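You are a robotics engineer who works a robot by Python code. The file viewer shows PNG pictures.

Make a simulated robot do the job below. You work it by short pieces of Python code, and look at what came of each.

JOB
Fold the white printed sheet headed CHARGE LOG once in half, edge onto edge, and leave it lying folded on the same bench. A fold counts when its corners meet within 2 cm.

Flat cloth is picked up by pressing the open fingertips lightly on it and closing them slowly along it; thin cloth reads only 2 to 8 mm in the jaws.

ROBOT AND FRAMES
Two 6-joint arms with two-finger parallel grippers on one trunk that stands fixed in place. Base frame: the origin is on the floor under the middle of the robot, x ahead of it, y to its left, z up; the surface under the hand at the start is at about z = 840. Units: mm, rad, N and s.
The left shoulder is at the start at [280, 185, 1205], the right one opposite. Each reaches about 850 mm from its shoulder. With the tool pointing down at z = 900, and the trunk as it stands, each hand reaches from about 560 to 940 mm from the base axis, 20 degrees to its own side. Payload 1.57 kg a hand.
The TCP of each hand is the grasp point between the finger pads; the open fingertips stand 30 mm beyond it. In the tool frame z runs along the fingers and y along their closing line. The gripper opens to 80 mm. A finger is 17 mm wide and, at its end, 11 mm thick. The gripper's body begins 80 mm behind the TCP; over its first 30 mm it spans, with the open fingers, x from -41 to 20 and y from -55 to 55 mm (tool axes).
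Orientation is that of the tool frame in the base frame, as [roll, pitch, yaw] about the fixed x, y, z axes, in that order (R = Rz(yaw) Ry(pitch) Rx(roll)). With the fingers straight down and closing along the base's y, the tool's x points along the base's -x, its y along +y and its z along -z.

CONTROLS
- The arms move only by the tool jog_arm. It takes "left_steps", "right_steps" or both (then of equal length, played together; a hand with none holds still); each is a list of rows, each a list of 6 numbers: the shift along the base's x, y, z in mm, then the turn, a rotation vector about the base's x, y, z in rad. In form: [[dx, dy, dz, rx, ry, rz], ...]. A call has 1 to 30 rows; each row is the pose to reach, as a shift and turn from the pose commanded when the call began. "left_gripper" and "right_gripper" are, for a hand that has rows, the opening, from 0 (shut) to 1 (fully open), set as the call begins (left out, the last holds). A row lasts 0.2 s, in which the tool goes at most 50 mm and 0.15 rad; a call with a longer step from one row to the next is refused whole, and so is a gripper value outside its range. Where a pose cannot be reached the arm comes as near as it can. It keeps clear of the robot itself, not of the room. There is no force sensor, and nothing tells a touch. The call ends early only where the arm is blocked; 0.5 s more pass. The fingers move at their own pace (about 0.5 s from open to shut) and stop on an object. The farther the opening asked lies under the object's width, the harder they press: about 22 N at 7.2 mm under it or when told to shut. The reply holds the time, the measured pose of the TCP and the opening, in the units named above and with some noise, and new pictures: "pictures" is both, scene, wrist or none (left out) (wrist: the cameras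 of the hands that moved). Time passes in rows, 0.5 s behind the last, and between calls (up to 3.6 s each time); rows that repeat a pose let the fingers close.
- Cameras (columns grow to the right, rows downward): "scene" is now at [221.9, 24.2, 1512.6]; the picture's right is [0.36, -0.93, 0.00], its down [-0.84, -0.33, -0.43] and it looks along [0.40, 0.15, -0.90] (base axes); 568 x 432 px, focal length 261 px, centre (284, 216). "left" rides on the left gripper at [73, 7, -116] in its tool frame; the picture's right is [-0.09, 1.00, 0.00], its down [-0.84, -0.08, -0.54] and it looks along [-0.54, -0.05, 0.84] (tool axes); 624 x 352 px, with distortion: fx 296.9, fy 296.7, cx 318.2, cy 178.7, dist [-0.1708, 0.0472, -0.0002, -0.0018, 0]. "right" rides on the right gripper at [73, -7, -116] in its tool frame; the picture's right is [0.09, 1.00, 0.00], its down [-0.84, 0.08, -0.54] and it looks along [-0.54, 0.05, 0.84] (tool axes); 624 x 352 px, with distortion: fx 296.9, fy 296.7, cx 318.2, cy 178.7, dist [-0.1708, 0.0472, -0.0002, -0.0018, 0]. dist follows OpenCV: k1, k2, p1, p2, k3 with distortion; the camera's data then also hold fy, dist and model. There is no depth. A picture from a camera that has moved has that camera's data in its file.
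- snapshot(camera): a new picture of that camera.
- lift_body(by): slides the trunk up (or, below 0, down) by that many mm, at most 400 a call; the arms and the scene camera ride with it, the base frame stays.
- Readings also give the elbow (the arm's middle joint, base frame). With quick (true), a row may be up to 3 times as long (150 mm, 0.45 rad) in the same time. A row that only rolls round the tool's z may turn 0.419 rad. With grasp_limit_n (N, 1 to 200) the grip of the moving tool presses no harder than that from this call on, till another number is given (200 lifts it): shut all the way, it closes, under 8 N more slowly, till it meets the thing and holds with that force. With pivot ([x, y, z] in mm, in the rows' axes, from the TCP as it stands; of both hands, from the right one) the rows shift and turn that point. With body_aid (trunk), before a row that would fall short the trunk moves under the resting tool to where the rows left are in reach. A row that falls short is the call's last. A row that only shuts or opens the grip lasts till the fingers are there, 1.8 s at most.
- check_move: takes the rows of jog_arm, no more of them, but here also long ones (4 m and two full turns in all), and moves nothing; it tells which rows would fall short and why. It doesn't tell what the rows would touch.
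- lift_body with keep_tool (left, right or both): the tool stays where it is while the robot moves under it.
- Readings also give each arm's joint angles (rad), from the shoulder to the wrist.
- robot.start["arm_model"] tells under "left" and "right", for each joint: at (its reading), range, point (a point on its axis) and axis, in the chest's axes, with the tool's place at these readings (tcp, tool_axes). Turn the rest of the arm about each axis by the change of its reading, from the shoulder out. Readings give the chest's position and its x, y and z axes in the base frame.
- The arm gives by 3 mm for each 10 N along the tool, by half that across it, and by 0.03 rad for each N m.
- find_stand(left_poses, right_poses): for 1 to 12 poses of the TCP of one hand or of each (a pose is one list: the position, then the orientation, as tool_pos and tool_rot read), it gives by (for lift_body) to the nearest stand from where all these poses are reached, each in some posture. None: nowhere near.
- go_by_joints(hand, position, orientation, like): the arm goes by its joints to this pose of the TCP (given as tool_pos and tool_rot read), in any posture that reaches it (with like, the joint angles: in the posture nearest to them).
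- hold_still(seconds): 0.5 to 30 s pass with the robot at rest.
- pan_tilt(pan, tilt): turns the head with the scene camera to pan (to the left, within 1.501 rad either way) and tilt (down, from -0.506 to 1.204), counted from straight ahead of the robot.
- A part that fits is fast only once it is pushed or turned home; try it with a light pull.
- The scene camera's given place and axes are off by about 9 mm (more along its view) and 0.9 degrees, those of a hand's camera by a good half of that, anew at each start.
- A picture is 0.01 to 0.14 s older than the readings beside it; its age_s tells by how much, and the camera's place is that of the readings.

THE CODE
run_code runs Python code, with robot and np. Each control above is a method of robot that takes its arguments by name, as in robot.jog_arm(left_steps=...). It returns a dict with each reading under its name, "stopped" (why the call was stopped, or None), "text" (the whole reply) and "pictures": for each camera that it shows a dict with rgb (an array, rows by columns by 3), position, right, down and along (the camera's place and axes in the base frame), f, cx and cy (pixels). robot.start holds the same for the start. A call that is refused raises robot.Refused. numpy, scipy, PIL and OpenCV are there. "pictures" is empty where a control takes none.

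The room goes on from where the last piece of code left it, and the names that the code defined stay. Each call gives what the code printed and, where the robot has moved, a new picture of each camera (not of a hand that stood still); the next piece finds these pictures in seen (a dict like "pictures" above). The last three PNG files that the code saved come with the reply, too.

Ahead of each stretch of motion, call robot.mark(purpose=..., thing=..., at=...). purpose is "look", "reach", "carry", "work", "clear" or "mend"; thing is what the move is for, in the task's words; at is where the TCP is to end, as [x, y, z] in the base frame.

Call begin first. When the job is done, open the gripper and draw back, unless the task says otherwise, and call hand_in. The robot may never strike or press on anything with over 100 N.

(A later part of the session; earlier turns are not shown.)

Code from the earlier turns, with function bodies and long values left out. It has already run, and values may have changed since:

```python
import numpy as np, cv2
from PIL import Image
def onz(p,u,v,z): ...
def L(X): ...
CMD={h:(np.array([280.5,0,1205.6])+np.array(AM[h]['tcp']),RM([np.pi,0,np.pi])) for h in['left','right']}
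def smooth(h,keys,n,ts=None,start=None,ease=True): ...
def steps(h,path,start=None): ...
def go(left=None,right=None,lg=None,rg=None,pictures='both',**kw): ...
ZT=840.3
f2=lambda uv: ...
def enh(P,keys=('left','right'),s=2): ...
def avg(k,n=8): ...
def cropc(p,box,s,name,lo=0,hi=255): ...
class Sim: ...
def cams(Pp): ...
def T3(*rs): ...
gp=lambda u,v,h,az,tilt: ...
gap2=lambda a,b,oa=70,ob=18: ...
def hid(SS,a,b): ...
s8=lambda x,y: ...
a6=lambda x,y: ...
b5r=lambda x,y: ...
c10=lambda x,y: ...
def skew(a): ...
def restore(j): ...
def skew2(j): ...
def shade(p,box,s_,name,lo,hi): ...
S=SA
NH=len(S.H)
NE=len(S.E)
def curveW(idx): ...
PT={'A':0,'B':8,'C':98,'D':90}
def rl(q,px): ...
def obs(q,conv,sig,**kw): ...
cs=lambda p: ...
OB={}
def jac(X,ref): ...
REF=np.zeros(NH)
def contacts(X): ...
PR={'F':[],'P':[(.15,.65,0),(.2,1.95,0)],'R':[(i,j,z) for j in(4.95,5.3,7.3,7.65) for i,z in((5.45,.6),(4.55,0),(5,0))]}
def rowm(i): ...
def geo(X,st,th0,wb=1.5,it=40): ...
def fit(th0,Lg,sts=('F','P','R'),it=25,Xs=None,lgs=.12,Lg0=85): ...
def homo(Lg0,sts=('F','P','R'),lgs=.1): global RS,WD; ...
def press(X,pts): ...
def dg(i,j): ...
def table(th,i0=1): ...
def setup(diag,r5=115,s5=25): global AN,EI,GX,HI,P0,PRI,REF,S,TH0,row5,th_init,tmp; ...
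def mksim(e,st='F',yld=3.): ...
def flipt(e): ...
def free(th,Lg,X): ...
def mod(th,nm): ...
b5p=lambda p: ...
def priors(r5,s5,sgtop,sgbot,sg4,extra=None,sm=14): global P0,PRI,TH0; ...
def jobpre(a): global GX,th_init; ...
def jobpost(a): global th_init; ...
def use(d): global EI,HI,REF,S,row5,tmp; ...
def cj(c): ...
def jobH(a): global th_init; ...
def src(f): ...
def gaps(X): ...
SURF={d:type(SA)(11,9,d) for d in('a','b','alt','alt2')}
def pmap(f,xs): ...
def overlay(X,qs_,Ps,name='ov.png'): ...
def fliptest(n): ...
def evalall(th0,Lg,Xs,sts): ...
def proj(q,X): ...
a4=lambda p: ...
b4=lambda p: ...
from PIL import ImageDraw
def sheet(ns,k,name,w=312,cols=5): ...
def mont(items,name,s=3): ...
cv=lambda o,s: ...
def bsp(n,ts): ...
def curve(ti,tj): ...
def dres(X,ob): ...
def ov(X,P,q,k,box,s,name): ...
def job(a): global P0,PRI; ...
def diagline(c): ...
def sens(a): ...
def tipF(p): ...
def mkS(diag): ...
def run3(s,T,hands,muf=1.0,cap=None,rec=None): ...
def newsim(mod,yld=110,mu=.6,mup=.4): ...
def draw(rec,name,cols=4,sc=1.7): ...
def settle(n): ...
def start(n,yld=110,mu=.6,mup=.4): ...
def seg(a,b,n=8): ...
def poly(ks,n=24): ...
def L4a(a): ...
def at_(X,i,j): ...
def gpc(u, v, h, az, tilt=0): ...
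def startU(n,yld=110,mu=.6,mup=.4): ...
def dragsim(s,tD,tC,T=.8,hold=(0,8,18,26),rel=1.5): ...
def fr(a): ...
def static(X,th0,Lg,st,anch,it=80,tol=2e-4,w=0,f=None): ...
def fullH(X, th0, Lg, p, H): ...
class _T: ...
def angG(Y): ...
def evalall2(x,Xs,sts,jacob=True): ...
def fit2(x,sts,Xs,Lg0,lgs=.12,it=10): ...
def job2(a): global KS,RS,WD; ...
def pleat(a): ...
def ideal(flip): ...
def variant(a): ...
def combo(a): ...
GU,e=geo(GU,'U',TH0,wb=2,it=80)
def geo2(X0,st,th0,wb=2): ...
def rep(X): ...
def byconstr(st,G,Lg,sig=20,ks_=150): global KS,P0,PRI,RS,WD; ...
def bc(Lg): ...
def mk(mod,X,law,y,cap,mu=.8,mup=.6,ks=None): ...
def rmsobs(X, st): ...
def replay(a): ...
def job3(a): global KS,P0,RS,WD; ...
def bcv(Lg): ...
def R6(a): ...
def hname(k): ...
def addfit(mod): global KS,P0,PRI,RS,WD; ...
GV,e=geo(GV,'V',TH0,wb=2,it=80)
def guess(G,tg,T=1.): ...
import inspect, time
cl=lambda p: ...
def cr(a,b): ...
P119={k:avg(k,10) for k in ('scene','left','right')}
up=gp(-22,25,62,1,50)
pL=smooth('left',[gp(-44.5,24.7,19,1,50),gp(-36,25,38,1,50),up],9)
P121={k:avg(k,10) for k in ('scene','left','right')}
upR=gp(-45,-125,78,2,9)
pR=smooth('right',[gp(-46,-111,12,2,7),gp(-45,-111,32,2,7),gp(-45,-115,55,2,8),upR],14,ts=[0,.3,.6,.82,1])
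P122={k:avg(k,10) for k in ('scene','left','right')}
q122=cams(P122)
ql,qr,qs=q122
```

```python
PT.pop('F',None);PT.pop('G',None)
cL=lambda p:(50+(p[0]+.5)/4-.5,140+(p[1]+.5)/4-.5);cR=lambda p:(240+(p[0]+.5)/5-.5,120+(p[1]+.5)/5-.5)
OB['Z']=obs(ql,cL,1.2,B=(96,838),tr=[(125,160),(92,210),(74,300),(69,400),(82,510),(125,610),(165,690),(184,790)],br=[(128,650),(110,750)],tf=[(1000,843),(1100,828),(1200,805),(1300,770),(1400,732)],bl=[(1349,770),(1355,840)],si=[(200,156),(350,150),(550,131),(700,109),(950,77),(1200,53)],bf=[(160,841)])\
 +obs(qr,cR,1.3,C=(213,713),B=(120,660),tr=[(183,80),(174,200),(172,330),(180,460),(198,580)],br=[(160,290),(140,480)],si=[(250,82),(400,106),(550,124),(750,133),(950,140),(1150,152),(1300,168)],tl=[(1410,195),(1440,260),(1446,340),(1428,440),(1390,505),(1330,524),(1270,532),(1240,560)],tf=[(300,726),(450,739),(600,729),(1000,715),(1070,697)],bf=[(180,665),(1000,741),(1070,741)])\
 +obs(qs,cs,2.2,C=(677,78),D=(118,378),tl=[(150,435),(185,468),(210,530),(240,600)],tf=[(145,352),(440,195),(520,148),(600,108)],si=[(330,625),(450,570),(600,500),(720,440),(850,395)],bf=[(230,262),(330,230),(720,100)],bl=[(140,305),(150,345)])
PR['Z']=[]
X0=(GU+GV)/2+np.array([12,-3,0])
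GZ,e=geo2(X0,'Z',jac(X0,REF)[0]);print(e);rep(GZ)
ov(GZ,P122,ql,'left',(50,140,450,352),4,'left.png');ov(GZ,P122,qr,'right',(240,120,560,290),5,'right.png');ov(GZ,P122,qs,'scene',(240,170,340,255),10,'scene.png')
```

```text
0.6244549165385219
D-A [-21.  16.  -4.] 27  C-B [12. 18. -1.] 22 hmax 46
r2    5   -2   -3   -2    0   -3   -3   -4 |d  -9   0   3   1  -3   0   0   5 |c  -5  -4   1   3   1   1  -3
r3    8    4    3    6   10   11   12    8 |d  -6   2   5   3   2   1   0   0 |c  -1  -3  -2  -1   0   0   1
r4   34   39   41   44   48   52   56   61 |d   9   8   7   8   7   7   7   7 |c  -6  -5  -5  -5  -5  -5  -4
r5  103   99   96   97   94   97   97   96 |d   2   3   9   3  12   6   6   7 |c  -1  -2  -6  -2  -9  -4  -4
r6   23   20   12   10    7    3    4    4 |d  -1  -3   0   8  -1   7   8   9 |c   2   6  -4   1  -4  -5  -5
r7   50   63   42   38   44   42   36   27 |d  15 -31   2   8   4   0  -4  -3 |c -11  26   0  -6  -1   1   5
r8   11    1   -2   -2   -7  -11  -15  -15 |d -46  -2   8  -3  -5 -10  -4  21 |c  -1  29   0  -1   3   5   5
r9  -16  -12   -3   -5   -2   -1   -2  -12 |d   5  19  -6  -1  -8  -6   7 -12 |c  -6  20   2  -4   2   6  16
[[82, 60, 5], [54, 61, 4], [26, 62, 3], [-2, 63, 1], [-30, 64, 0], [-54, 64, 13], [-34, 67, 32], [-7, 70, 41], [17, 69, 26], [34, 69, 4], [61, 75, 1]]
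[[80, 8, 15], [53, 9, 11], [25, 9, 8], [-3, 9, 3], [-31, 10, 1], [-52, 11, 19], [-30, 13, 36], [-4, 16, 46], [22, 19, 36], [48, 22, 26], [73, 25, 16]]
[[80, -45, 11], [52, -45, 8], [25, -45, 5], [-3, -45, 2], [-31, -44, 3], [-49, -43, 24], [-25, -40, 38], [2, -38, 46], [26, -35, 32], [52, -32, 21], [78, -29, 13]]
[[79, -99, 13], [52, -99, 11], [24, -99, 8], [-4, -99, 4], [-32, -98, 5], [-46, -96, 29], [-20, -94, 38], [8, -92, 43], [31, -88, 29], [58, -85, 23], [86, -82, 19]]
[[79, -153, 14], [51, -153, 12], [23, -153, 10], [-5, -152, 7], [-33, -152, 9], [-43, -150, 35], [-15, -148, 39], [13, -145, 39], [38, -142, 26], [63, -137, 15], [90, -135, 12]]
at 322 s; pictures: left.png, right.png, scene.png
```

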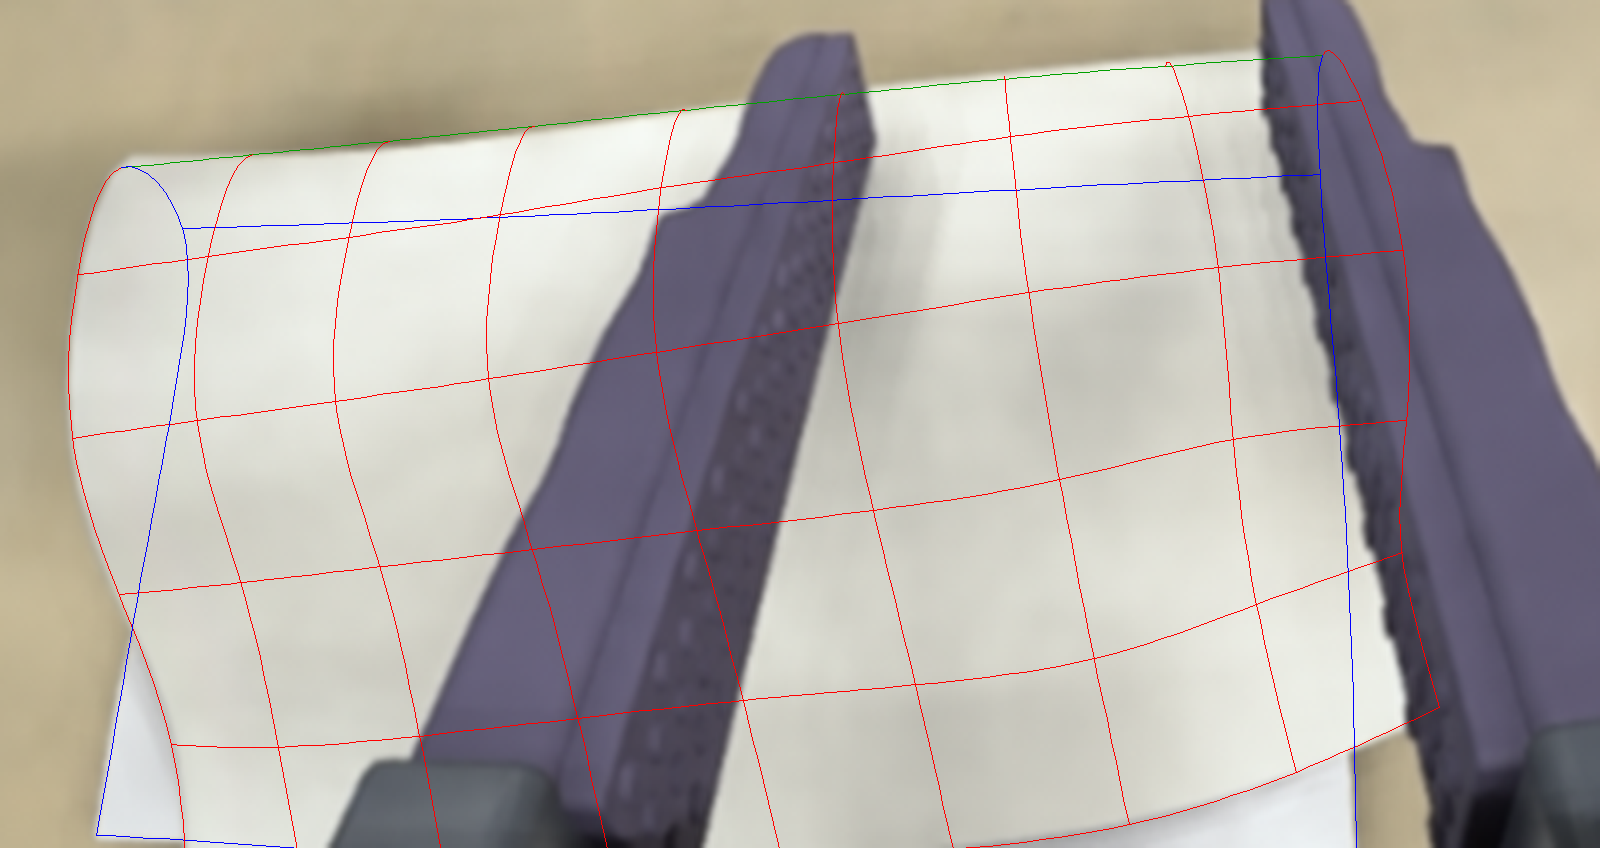

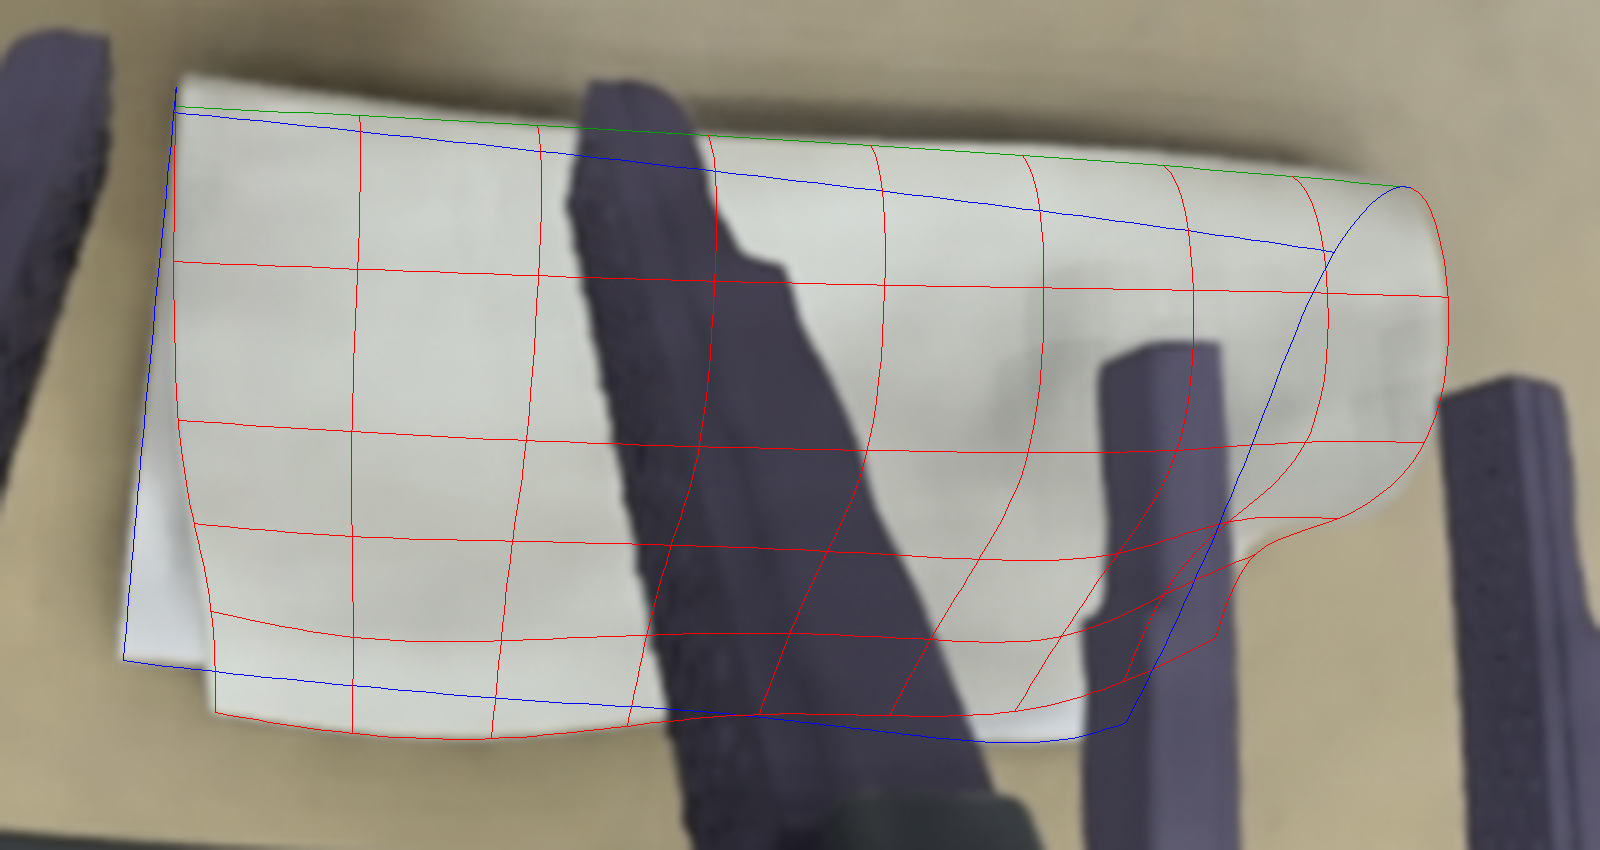

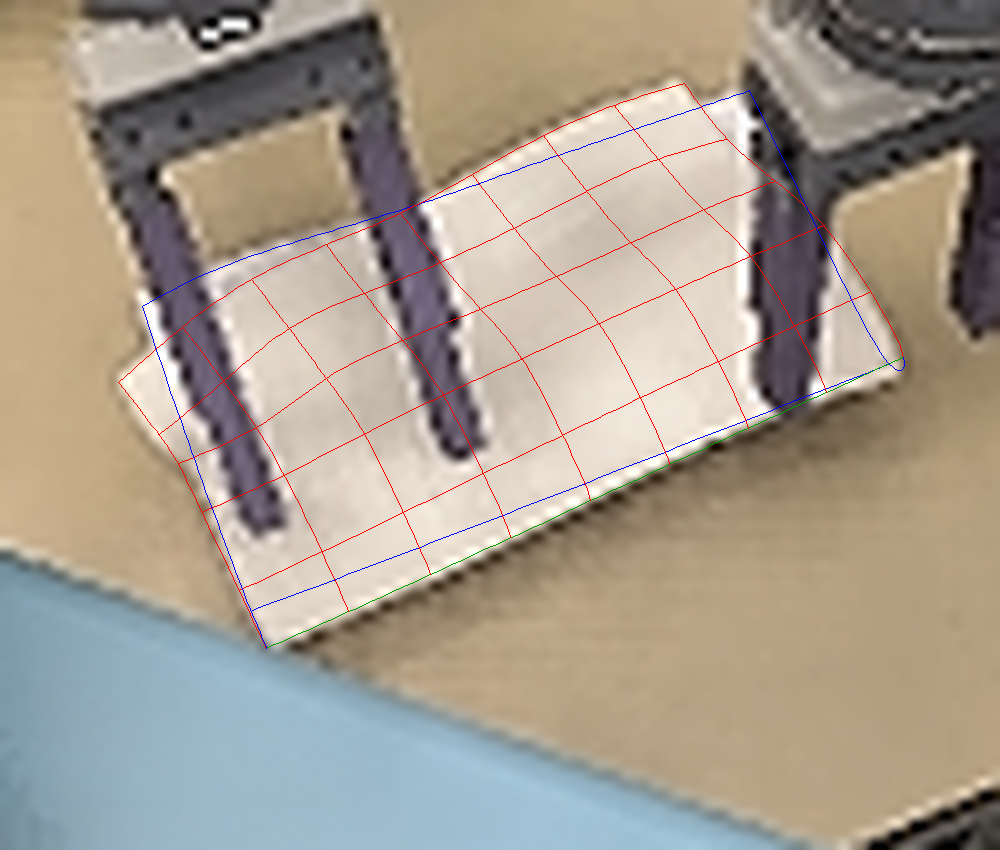

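```python
X=GZ;th,Jh,e,Je,_,_=jac(X,REF);kw=S.kw/S.kw.mean()
def rel(i,j,ax): # top vertex minus matching bottom vertex
    r=np.zeros(297);r[(90+j)*3+ax]=1;r[j*3+ax]=-1;return r
fixv=[9*1+2,9*1+6,9*3+4]
Cf=np.vstack([np.eye(297)[v*3+2] for v in fixv]+[np.eye(297)[fixv[0]*3],np.eye(297)[fixv[1]*3],np.eye(297)[fixv[0]*3+1]])
def sens(ke=3,cols=(1,4,7)):
    Cc=np.vstack([rel(0,j,2) for j in cols])
    K=Jh.T@(kw[:,None]*Jh)+ke**2*Je.T@Je+100*Cf.T@Cf+1*Cc.T@Cc
    Ki=np.linalg.inv(K);return Ki,Ki@Jh.T*kw
Ki,Rr=sens()
def out(d):
    d=d.reshape(99,3);a=d[90]-d[0];c=d[98]-d[8];return 'dDA %s dCB %s'%(np.round(a,1),np.round(c,1))
for i in range(3,10):
    idx=np.nonzero(rowm(i))[0] if np.array(rowm(i)).dtype==bool else np.array(rowm(i))
    for nm,sl in (('left',slice(0,3)),('mid',slice(3,5)),('right',slice(5,8)),('all',slice(0,8))):
        t=np.zeros(NH);t[idx[sl]]=np.radians(20);print('row',i,nm,out(Rr@t))
# twist load
f=np.zeros(297)
for v,w in ((90,(1,-.75,0)),(98,(-.75,-1,0))): f[v*3:v*3+3]+=w;f[(v-90)*3:(v-90)*3+3]-=w
d=Ki@f;sc=21/((d.reshape(99,3)[90]-d.reshape(99,3)[0])[0]);d*=sc;print(out(d));print(table(Jh@d,2))
```

```text
row 3 left dDA [ 1.1 -0.9 -0.6] dCB [ 0.6 -0.6  0.1]
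row 3 mid dDA [ 0.6 -0.3 -0.3] dCB [ 0.8 -0.1  0.4]
row 3 right dDA [ 0.7  0.3 -0.2] dCB [2.6 0.7 0.3]
row 3 all dDA [ 2.4 -1.  -1.1] dCB [ 4.  -0.   0.7]
row 4 left dDA [ 4.5 -1.5  0.8] dCB [ 0.7 -2.4 -0. ]
row 4 mid dDA [ 1.7 -0.3 -0. ] dCB [ 1.7 -0.2  0.2]
row 4 right dDA [0.7 0.7 0. ] dCB [ 3.5  1.1 -0.6]
row 4 all dDA [ 6.9 -1.1  0.7] dCB [ 5.9 -1.6 -0.5]
row 5 left dDA [ 1.5 -1.1 -0.4] dCB [-0.3 -1.1  0.1]
row 5 mid dDA [ 0.9 -1.   0.1] dCB [-0.9 -1.3 -0.1]
row 5 right dDA [ 1.2 -2.   0.4] dCB [-2.1 -2.7 -0.4]
row 5 all dDA [ 3.6 -4.   0. ] dCB [-3.3 -5.1 -0.4]
row 6 left dDA [-1.7 -0.5 -0.3] dCB [-0.8 -0.1  0.1]
row 6 mid dDA [-0.7 -0.3  0.2] dCB [-0.9 -0.5  0. ]
row 6 right dDA [-0.1 -1.4  0.1] dCB [-3.  -1.9 -0. ]
row 6 all dDA [-2.4 -2.2 -0.1] dCB [-4.7 -2.4  0.1]
row 7 left dDA [-6.2  0.3  0.1] dCB [-1.9  1.  -0.1]
row 7 mid dDA [-2.6  0.1  0.6] dCB [-1.7 -0.1  0.1]
row 7 right dDA [-2.  -0.8  0.3] dCB [-3.3 -1.1  0.1]
row 7 all dDA [-10.8  -0.4   1. ] dCB [-6.9 -0.3  0.1]
row 8 left dDA [-0.2  0.2  0.4] dCB [-0.1  0.  -0. ]
row 8 mid dDA [-0.3 -0.1 -0.2] dCB [-0.3 -0.1  0. ]
row 8 right dDA [-0.9 -0.2 -0.2] dCB [-0.  -0.1  0.7]
row 8 all dDA [-1.4 -0.2  0.1] dCB [-0.4 -0.2  0.6]
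row 9 left dDA [-0.1 -0.6 -0.8] dCB [ 0.1 -0.1  0. ]
row 9 mid dDA [ 0.2 -0.1 -0.3] dCB [-0.1 -0.  -0.1]
row 9 right dDA [ 0.  -0.1 -0.1] dCB [-0.1  0.  -0.4]
row 9 all dDA [ 0.1 -0.7 -1.2] dCB [-0.1 -0.1 -0.5]
dDA [ 21.  -20.   -7.4] dCB [-13.8 -21.2   0.1]
r2   -2   -1    0    0    0   -1   -1   -2 |d   4   2   1   0   0   0   0  -1 |c   2   0  -1  -1   0   0   0
r3    2    5    4    2    0   -2   -4   -6 |d   6  -1  -3  -2  -2  -3  -4  -5 |c  -1   1   1   1   2   2   3
r4   21   13    9    5    0   -3   -7  -10 |d -11 -10  -9  -8  -8  -9  -9 -10 |c   7   6   6   6   6   6   7
r5    6    7    8   10   11   10   13   16 |d  -8  -7  -6  -6 -11  -4  -7 -11 |c   5   5   4   4   7   3   4
r6   -2   -1   -1    0    4    7    8   13 |d  -6  -6  -5  -4   1  -6  -4   1 |c   4   5   3   0   4   2  -1
r7  -14  -12   -7   -4   -3    1    5    7 |d  -3   1   0   2   1   2   4   6 |c   2   0   0  -1  -1  -2  -4
r8   -1    0    0    0    1    1   -1   -3 |d   3   0   1   2   2   2   2   2 |c   1   0   0  -2  -1  -1  -1
r9    3    0   -1    0    2    1    0   -1 |d  -3  -1   4   4   1   1   1  -2 |c   3   2  -2  -4   0   0   0
at 322 s; pictures: none, as the robot has not moved
```

```python
import re
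names=sorted([k for k in globals() if re.fullmatch(r'P\d+[a-z]?',k) and isinstance(globals()[k],dict) and 'scene' in globals()[k]],key=lambda s:int(re.findall(r'\d+',s)[0]))
print(len(names),names)
def sheet2(ns,name,box=(235,160,355,262),s=2,cols=7):
    w,h=(box[2]-box[0])*s,(box[3]-box[1])*s;R=(len(ns)+cols-1)//cols
    I=Image.new('RGB',(w*cols,h*R));d=ImageDraw.Draw(I)
    for i,n in enumerate(ns):
        I.paste(Image.fromarray(globals()[n]['scene']['rgb'].astype(np.uint8)).crop(box).resize((w,h),Image.LANCZOS),((i%cols)*w,(i//cols)*h));d.text(((i%cols)*w+3,(i//cols)*h+3),n,fill=(255,0,0))
    I.save(name)
sheet2(names[:42],'a.png');sheet2(names[42:84],'b.png');sheet2(names[84:],'c.png')
```

```text
117 ['P1', 'P2', 'P3', 'P4', 'P5', 'P6', 'P7', 'P8', 'P9', 'P10', 'P11', 'P12', 'P13', 'P14', 'P15', 'P16', 'P17', 'P18', 'P19', 'P20', 'P21', 'P22', 'P23', 'P24', 'P25', 'P26', 'P27', 'P28', 'P29', 'P30', 'P32', 'P33', 'P34', 'P35', 'P36', 'P37', 'P38', 'P39', 'P40', 'P41', 'P42', 'P43', 'P44', 'P45', 'P46', 'P47', 'P48', 'P49', 'P50', 'P51', 'P52a', 'P52', 'P53', 'P54', 'P55', 'P56', 'P57', 'P58', 'P59', 'P60', 'P61', 'P62', 'P63', 'P64', 'P70', 'P71', 'P72', 'P73', 'P74', 'P75', 'P76', 'P77', 'P78', 'P79', 'P80', 'P81', 'P82', 'P83', 'P84', 'P85', 'P86', 'P87', 'P88', 'P89', 'P90', 'P91', 'P92', 'P93', 'P94', 'P95', 'P96', 'P97', 'P98', 'P99', 'P100', 'P101', 'P102', 'P103', 'P104', 'P105', 'P106', 'P107', 'P108', 'P109', 'P110', 'P111', 'P112', 'P113', 'P114', 'P115', 'P116', 'P117', 'P118', 'P119', 'P120', 'P121', 'P122']
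at 322 s; pictures: a.png, b.png, c.png
```

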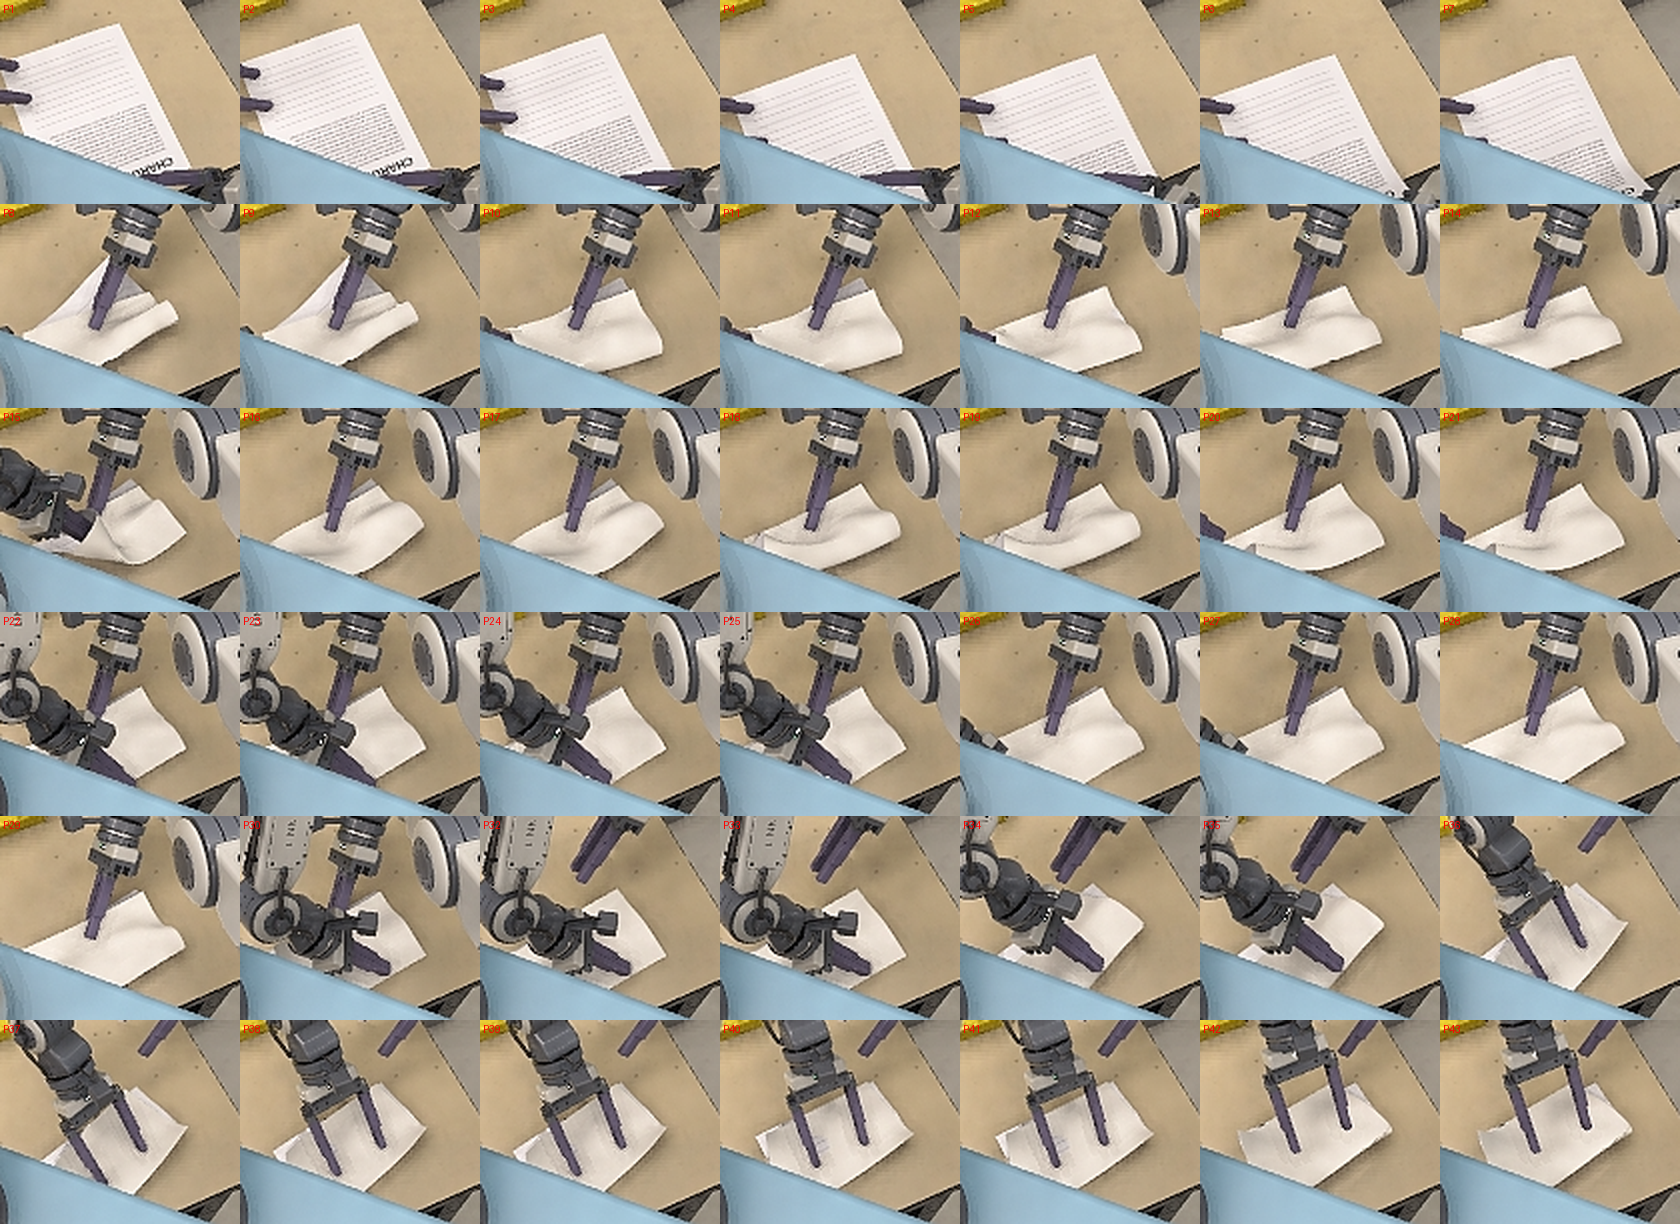

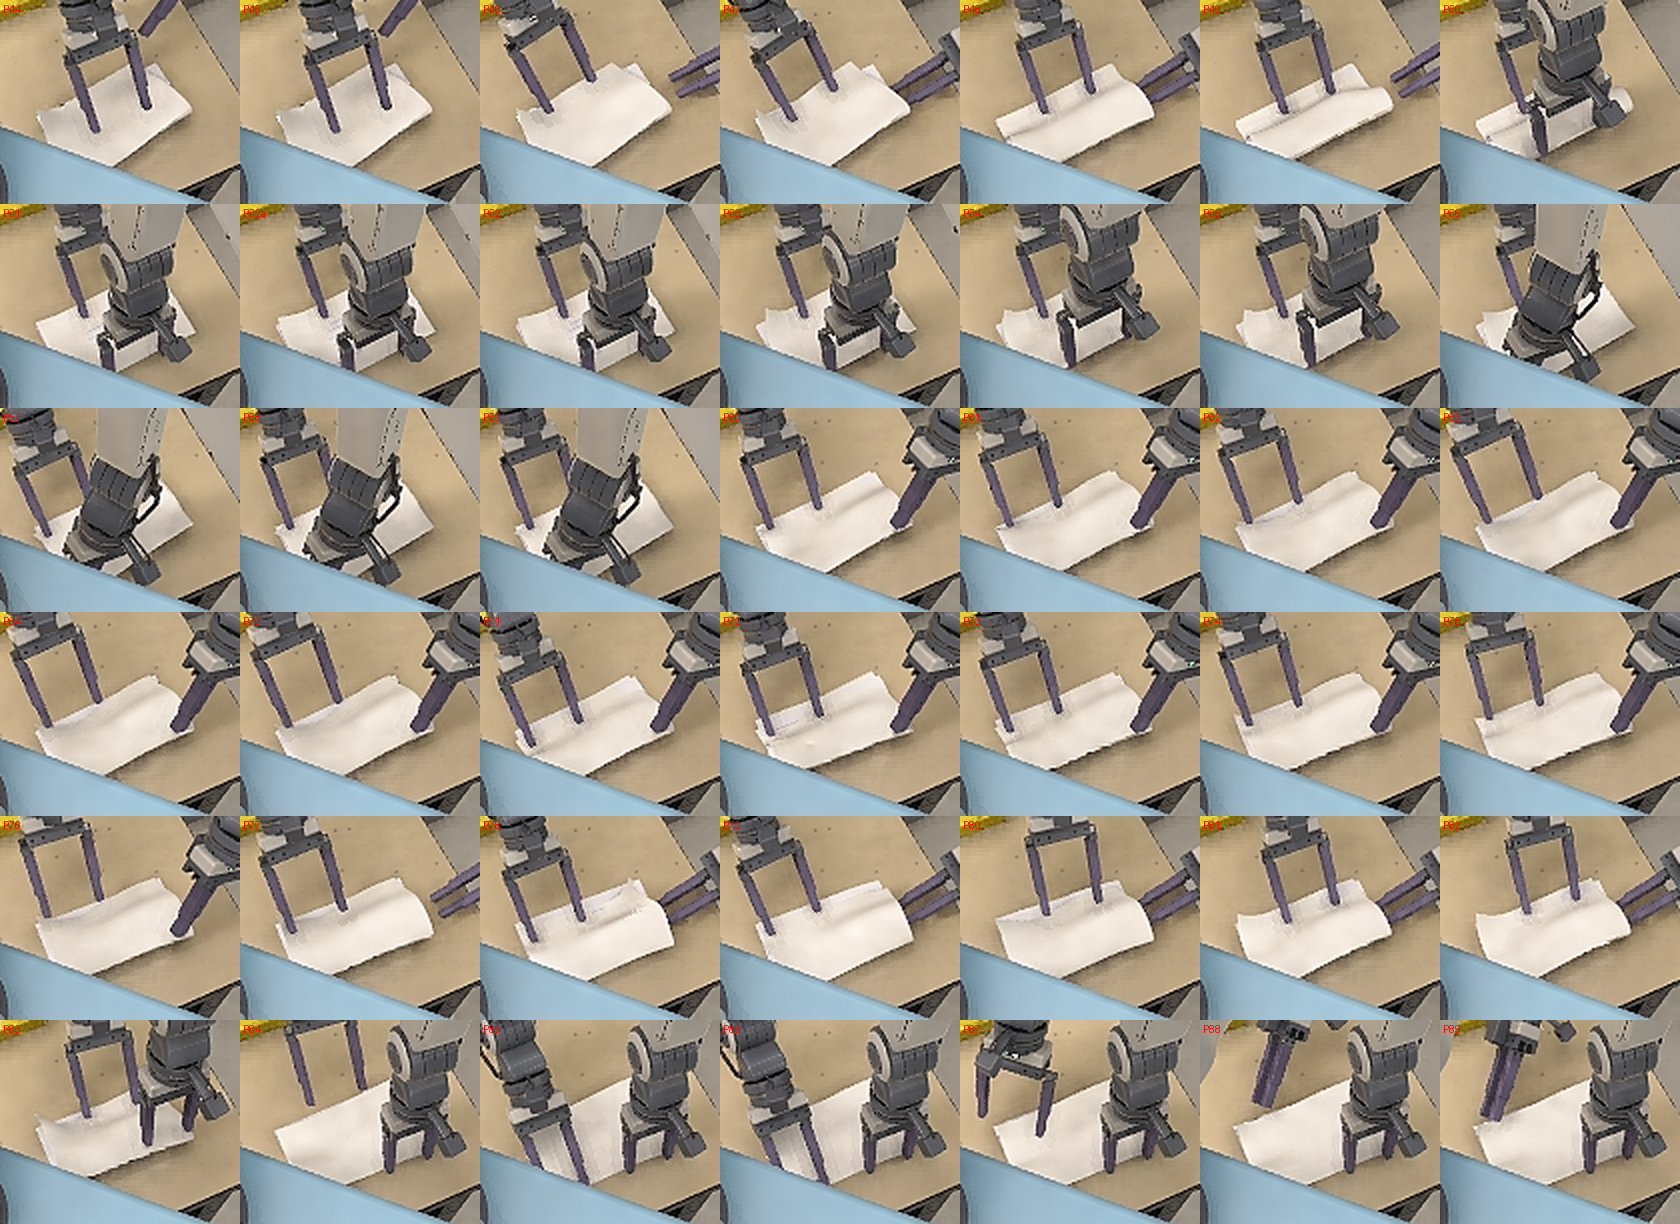

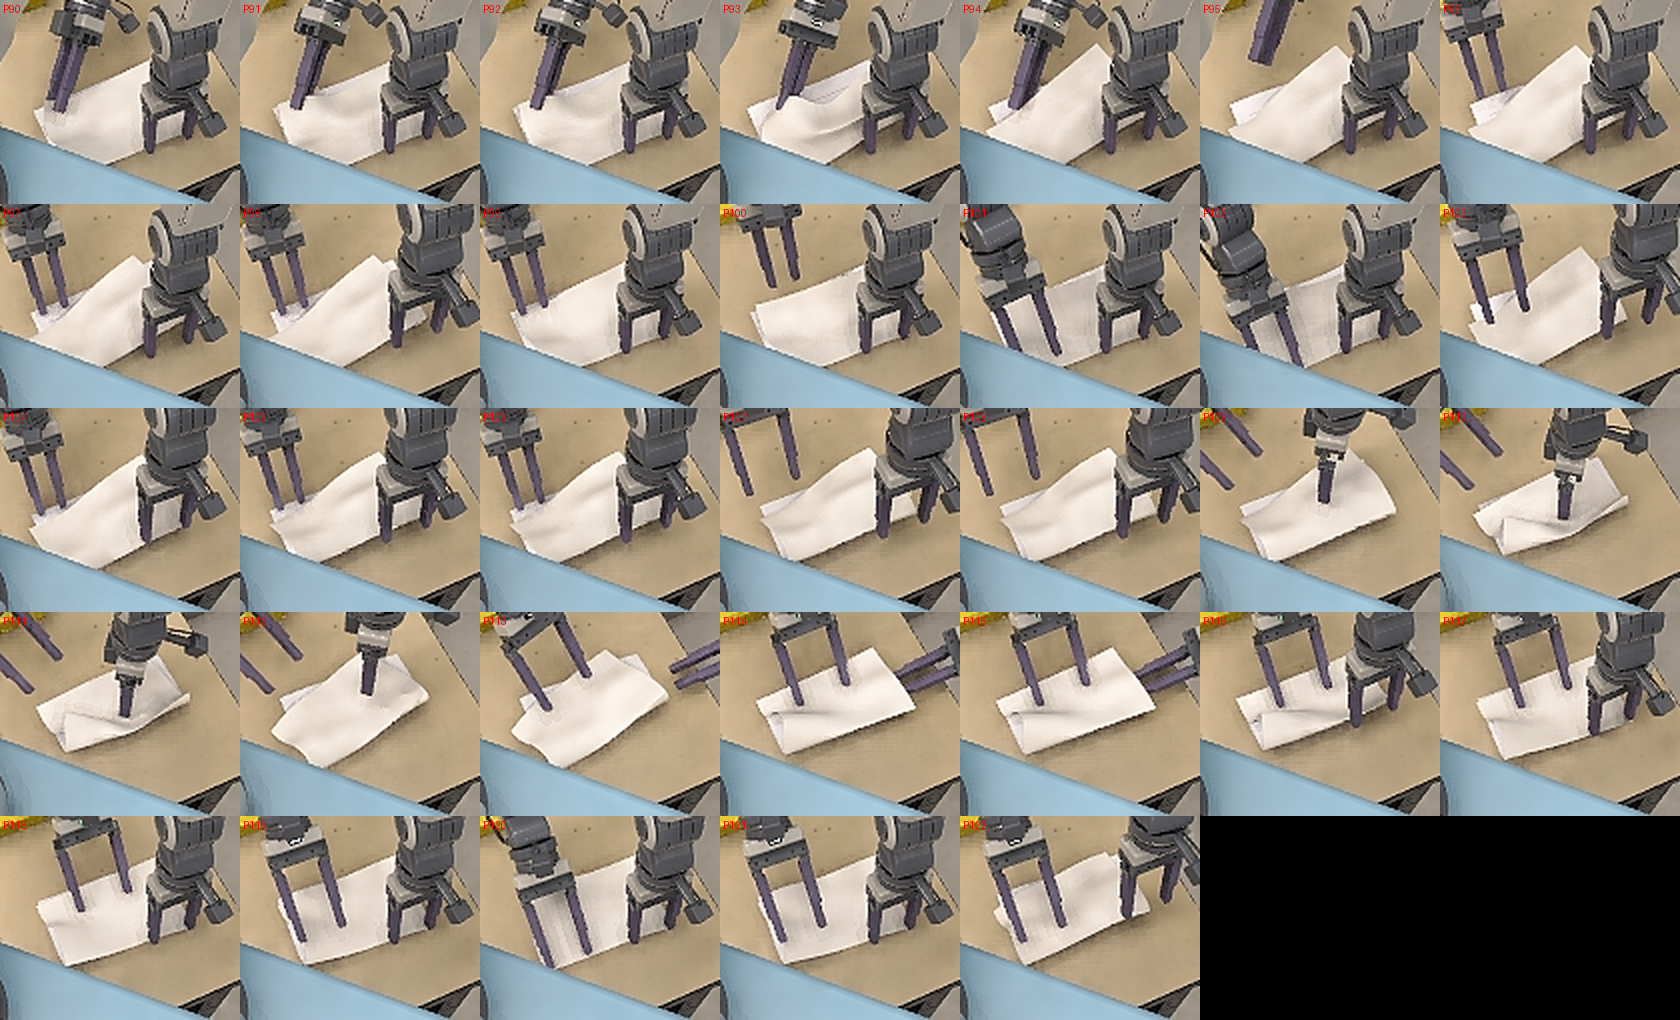

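```python
r=robot.hold_still(seconds=20)
P123={k:avg(k,10) for k in ('scene','left','right')}
q123=cams(P123)
def diffim(a,b,k,box,s,name):
    A=a[k]['rgb'].astype(float).mean(2);B=b[k]['rgb'].astype(float).mean(2);B*=A.mean()/B.mean()
    im=Image.fromarray(np.clip(np.dstack([A,B,B]),0,255).astype(np.uint8)).crop(box);im.resize((im.width*s,im.height*s),Image.LANCZOS).save(name)
diffim(P122,P123,'right',(240,120,560,290),4,'right.png');diffim(P122,P123,'left',(50,140,450,352),3,'left.png');diffim(P122,P123,'scene',(240,170,340,255),10,'scene.png')
```

```text
at 342 s; pictures: scene, right.png, left.png, scene.png
```

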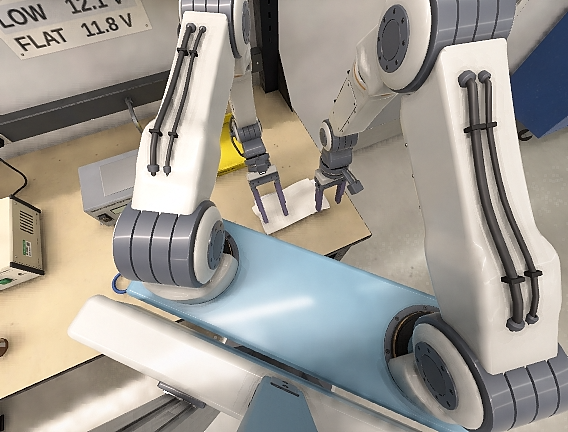

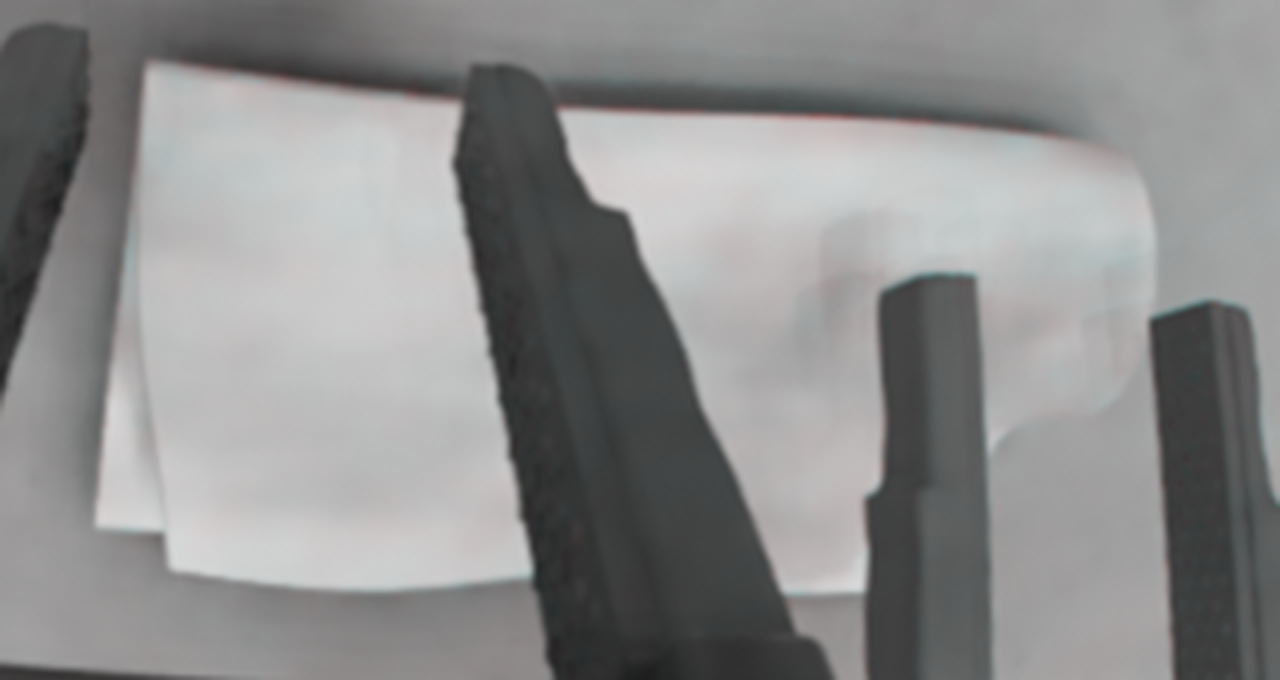

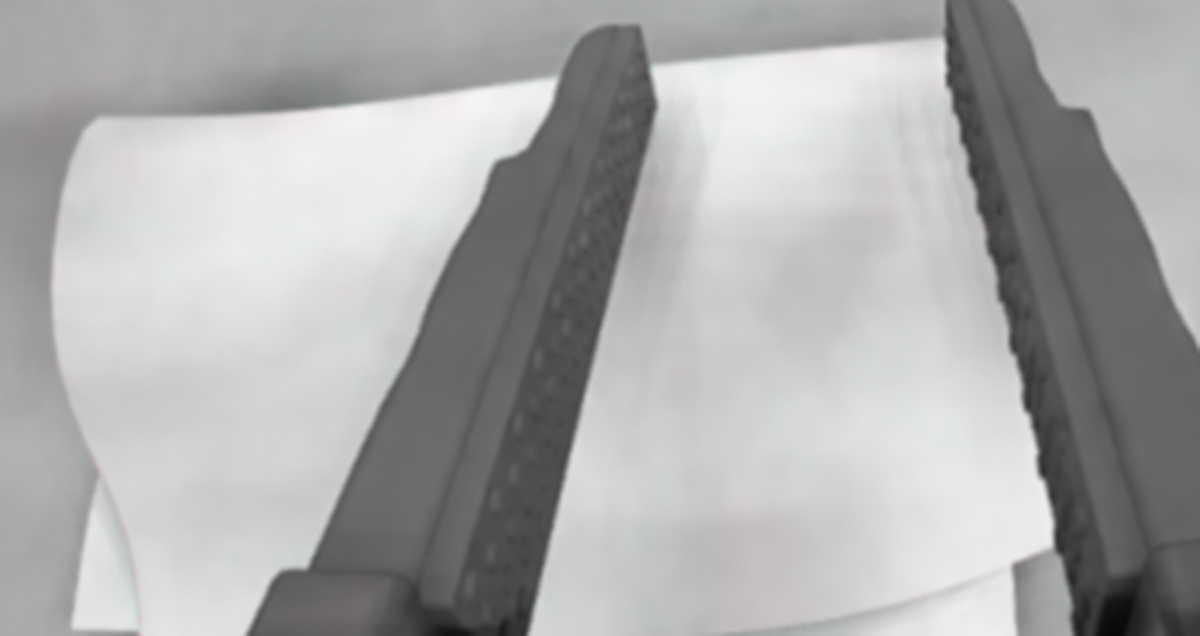

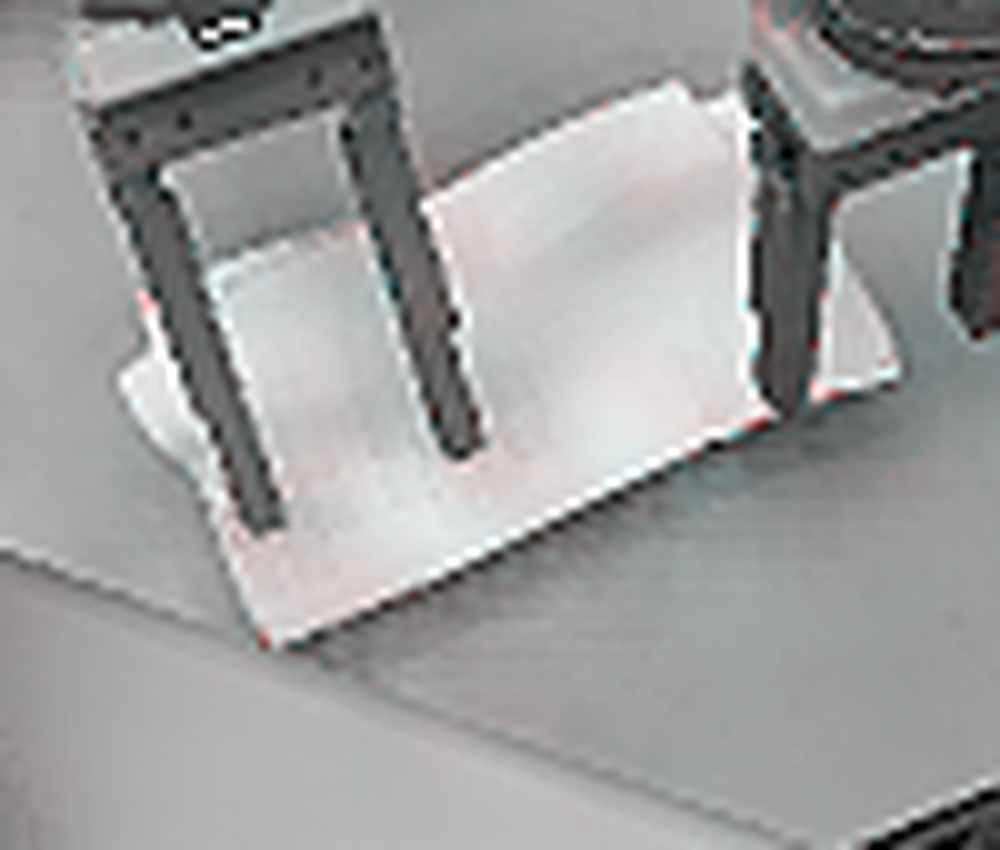

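```python
import os,copy
print(os.cpu_count(),S is SURF['b'],S.m[:3],NH,NE)
try:
    import numba;print('numba',numba.__version__)
except Exception as ex: print(ex)
import shutil;print(shutil.which('gcc'),shutil.which('cc'),shutil.which('tcc'),shutil.which('clang'))
print(np.round(S.kw[rowm(5)],4),np.round(S.kw[dg(5,3)],4),np.round(S.kw[hid(S,(5,3),(6,3))],4))
print(S.T[:4])
```

```text
2 False [609.32 609.32 609.32] 222 258
No module named 'numba'
None None None None
[0.97 0.97 0.97 0.97 0.97 0.97 0.97 0.97] 2.0012 1.0353
[[ 0  9  1]
 [ 9 10  1]
 [ 1 10  2]
 [10 11  2]]
at 342 s; pictures: none, as the robot has not moved
```

```python
print((S.T==SURF['b'].T).all(),[k for k in SURF])
def restfor(X,Lg,F,fr=0.,mup=.6):
    th,Jh,e,Je,_,_=jac(X,REF);k=9810*Lg**3*S.kw;wv=9810*S.m[0];Wt=wv*99
    f=np.zeros((99,3));f[:,2]=-wv
    for j in (1,3,5,7):
        f[90+j,2]+=F*Wt/4*.6;f[81+j,2]+=F*Wt/4*.4;f[j,2]-=F*Wt/4*.6;f[9+j,2]-=F*Wt/4*.4
        d=(X[90+j]-X[j]);d[2]=0;d/=np.linalg.norm(d);t=-fr*mup*F*Wt/4*d
        f[90+j]+=t;f[j]-=t
    sup=[37,41,90,98]
    K=Jh.T@(k[:,None]*Jh)+k.mean()*9*Je.T@Je+np.eye(297)*k.mean()*1e-9
    for v in sup: K[v*3+2,v*3+2]+=wv*20
    for v in sup[:2]:
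        for a in (0,1): K[v*3+a,v*3+a]+=wv
    d=np.linalg.solve(K,f.ravel());return th-Jh@d,[-round(d[v*3+2]*20/99,2) for v in sup]
def newsim(X,th0,Lg,y,mu=.8,mup=.6,law='l'):
    s=Sim(S,X,Lg,law,mu=mu,mup=mup,yld=np.radians(y),t=1.0,damp=10);s.X[:,2]=np.maximum(s.X[:,2],0);s.th0=th0.copy();s.prev=jac(X,REF)[0];return s
def prof(Xs,name,labels=None):
    I=Image.new('RGB',(760,130*len(Xs)),'white');d=ImageDraw.Draw(I)
    for n,X in enumerate(Xs):
        G=X.reshape(11,9,3)
        for m,j in enumerate((0,4,8)):
            d.line([(m*250+10,n*130+115),(m*250+240,n*130+115)],fill='gray')
            pts=[(m*250+110+1.15*p[0],n*130+115-1.15*p[2]) for p in G[:,j]];d.line(pts[:6],fill='blue');d.line(pts[5:],fill='red')
            for p in pts: d.ellipse([p[0]-1,p[1]-1,p[0]+1,p[1]+1],fill='black')
        d.text((5,n*130+3),(labels[n] if labels else '')+' '+gaps(X),fill='black')
    I.resize((1140,195*len(Xs)),Image.LANCZOS).save(name)
for Lg in (60,80,110):
  for F in (0,.2,.5):
    t0,R_=restfor(GZ,Lg,F);d=np.degrees(t0);print(Lg,F,R_,[int(d[rowm(i)].mean()) for i in range(1,10)])
t=time.time();s=newsim(GZ,restfor(GZ,80,.2)[0],80,65);s.run(.6);print(gaps(s.X),time.time()-t)
```

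```text
True ['a', 'b', 'alt', 'alt2']
60 0 [np.float64(0.06), np.float64(0.46), np.float64(0.26), np.float64(0.22)] [0, 2, 27, 98, 147, 41, 81, 1, -4]
60 0.2 [np.float64(0.06), np.float64(0.46), np.float64(0.24), np.float64(0.23)] [2, 7, 47, 139, 195, 65, 106, 6, -3]
60 0.5 [np.float64(0.06), np.float64(0.47), np.float64(0.22), np.float64(0.25)] [4, 14, 75, 201, 267, 101, 144, 13, -3]
80 0 [np.float64(0.07), np.float64(0.45), np.float64(0.25), np.float64(0.22)] [0, 0, 16, 68, 118, 23, 58, -2, -5]
80 0.2 [np.float64(0.07), np.float64(0.46), np.float64(0.24), np.float64(0.23)] [1, 2, 24, 86, 138, 33, 69, 0, -5]
80 0.5 [np.float64(0.07), np.float64(0.46), np.float64(0.21), np.float64(0.25)] [2, 5, 36, 112, 169, 48, 85, 2, -5]
110 0 [np.float64(0.1), np.float64(0.43), np.float64(0.24), np.float64(0.23)] [0, 0, 11, 55, 105, 15, 48, -4, -6]
110 0.2 [np.float64(0.1), np.float64(0.44), np.float64(0.22), np.float64(0.24)] [0, 0, 14, 61, 113, 19, 52, -3, -6]
110 0.5 [np.float64(0.1), np.float64(0.44), np.float64(0.2), np.float64(0.26)] [0, 0, 18, 71, 124, 24, 59, -2, -6]
D-A [-17.  16.   0.] 23  C-B [12. 18. -2.] 22 hmax 40 1.2855584621429443
at 342 s; pictures: none, as the robot has not moved
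```

```python
def mv(s,keys,T):
    K=np.array(keys,float);n=len(K)-1
    def fp(a):
        x=min(a*n,n-1e-9);i=int(x);return K[i]+(K[i+1]-K[i])*(x-i)
    s.run(T,fpath=fp);return s
def cyc(s,log):
    G=s.X.reshape(11,9,3);ub=G[0,:,0].mean()-139.7
    R=lambda u,h:[[ub+u,-143,h+7],[ub+u,-80,h+7]];Lf=lambda u,h:[[ub+u,-6,h+7],[ub+u,54,h+7]]
    mv(s,[R(30,42)+Lf(25,45),R(24,24)+Lf(20,25),R(14,10)+Lf(15,12),R(12,3)+Lf(14,3),R(12,3)+Lf(14,3)],.8);log.append(('both',s.X.copy()))
    mv(s,[R(12,3)+Lf(14,3),R(12,3)+Lf(16,14),R(12,3)+Lf(25,35),R(12,3)+Lf(35,60),R(12,3)+Lf(35,60)],.7);log.append(('right only',s.X.copy()))
    mv(s,[R(12,3),R(12,12),R(13,25),R(13,40),R(13,70)],.9);s.run(.3);log.append(('free',s.X.copy()))
ENS={}
t=time.time()
for Lg,F,y in ((70,.05,65),(85,.15,65),(110,.3,62)):
    t0=restfor(GZ,Lg,F)[0];s=newsim(GZ,t0,Lg,y);s.run(.5);log=[('start',s.X.copy())];cyc(s,log);ENS[Lg]=s
    print(Lg,F,y,round(time.time()-t))
    for n,X in log: print('  ',n,gaps(X))
    print(table(s.th0-t0,4))
    prof([x for n,x in log],'m%d.png'%Lg,[n for n,x in log])
```

```text
70 0.05 65 11
   start D-A [-18.  15.  -0.] 24  C-B [11. 17. -2.] 21 hmax 40
   both D-A [-12.   6.  -0.] 13  C-B [-0.  8.  2.] 8 hmax 25
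   right only D-A [-19.   5.  -0.] 20  C-B [-2.  6.  2.] 7 hmax 38
   free D-A [-17.   9.  -0.] 19  C-B [ 1. 11. -1.] 11 hmax 42
r4    0    0    0    0   -3   -9  -13  -13 |d   0   0   0   0   0   0   0   0 |c   0   0   0   0   0   0   0
r5    0    0    0    0    0    0    0    0 |d   0   0   0   0   0   0   0   0 |c   0   0   0   0   0   0   0
r6   -5    0    0    0    0    0    0    0 |d   0   0   0   0   0   0   0   0 |c   0   0   0   0   0   0   0
r7    0    0    0    0    0    0    0    0 |d   0   0   0   0   0   0   0   0 |c   0   0   0   0   0   0   0
r8    0    0    0    0    0    0    0    0 |d   0   0   0   0   0   0   0   0 |c   0   0   0   0   0   0   0
r9    0    0    0    0    0    0    0    0 |d   0   0   0   0   0   0   0   0 |c   0   0   0   0   0   0   0
85 0.15 65 29
   start D-A [-18.  15.   0.] 24  C-B [11. 18. -2.] 21 hmax 41
   both D-A [-9.  5.  3.] 11  C-B [-0.  6.  2.] 6 hmax 25
   right only D-A [-22.   7.   3.] 24  C-B [-2.  7.  2.] 8 hmax 39
   free D-A [-18.  13.   0.] 22  C-B [ 7. 15. -2.] 16 hmax 42
r4    0    0    0    0    0    0    0   -1 |d   0   0   0   0   0   0   0   0 |c   0   0   0   0   0   0   0
r5    0    0    0    0    0    0    0    0 |d   0   0   0   0   0   0   0   0 |c   0   0   0   0   0   0   0
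r6    0    0    0    0    0    0    0    0 |d   0   0   0   0   0   0   0   0 |c   0   0   0   0   0   0   0
r7    0    0    0    0    0    0    0    0 |d   0   0   0   0   0   0   0   0 |c   0   0   0   0   0   0   0
r8    0    0    0    0    0    0    0    0 |d   0   0   0   0   0   0   0   0 |c   0   0   0   0   0   0   0
r9    0    0    0    0    0    0    0    0 |d   0   0   0   0   0   0   0   0 |c   0   0   0   0   0   0   0
110 0.3 62 49
   start D-A [-19.  16.  -0.] 24  C-B [11. 18. -2.] 21 hmax 43
   both D-A [-8.  5.  7.] 12  C-B [0. 5. 4.] 6 hmax 32
   right only D-A [-19.   8.  -1.] 21  C-B [1. 7. 3.] 8 hmax 45
   free D-A [-18.  15.   0.] 24  C-B [11. 17. -2.] 20 hmax 43
r4    0    0    0    0    0    0    0    0 |d   0   0   0   0   0   0   0   0 |c   0   0   0   0   0   0   0
r5    0    0    0    0    0    0    0    0 |d   0   0   0   0   0   0   0   0 |c   0   0   0   0   0   0   0
r6    0    0    0    0    0    0    0    0 |d   0   0   0   0   0   0   0   0 |c   0   0   0   0   0   0   0
r7    0    0    0    0    0    0    0    0 |d   0   0   0   0   0   0   0   0 |c   0   0   0   0   0   0   0
r8    0    0    0    0    0    0    0    0 |d   0   0   0   0   0   0   0   0 |c   0   0   0   0   0   0   0
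r9    0    0    0    0    0    0    0    0 |d   0   0   0   0   0   0   0   0 |c   0   0   0   0   0   0   0
at 342 s; pictures: m70.png, m85.png, m110.png
```

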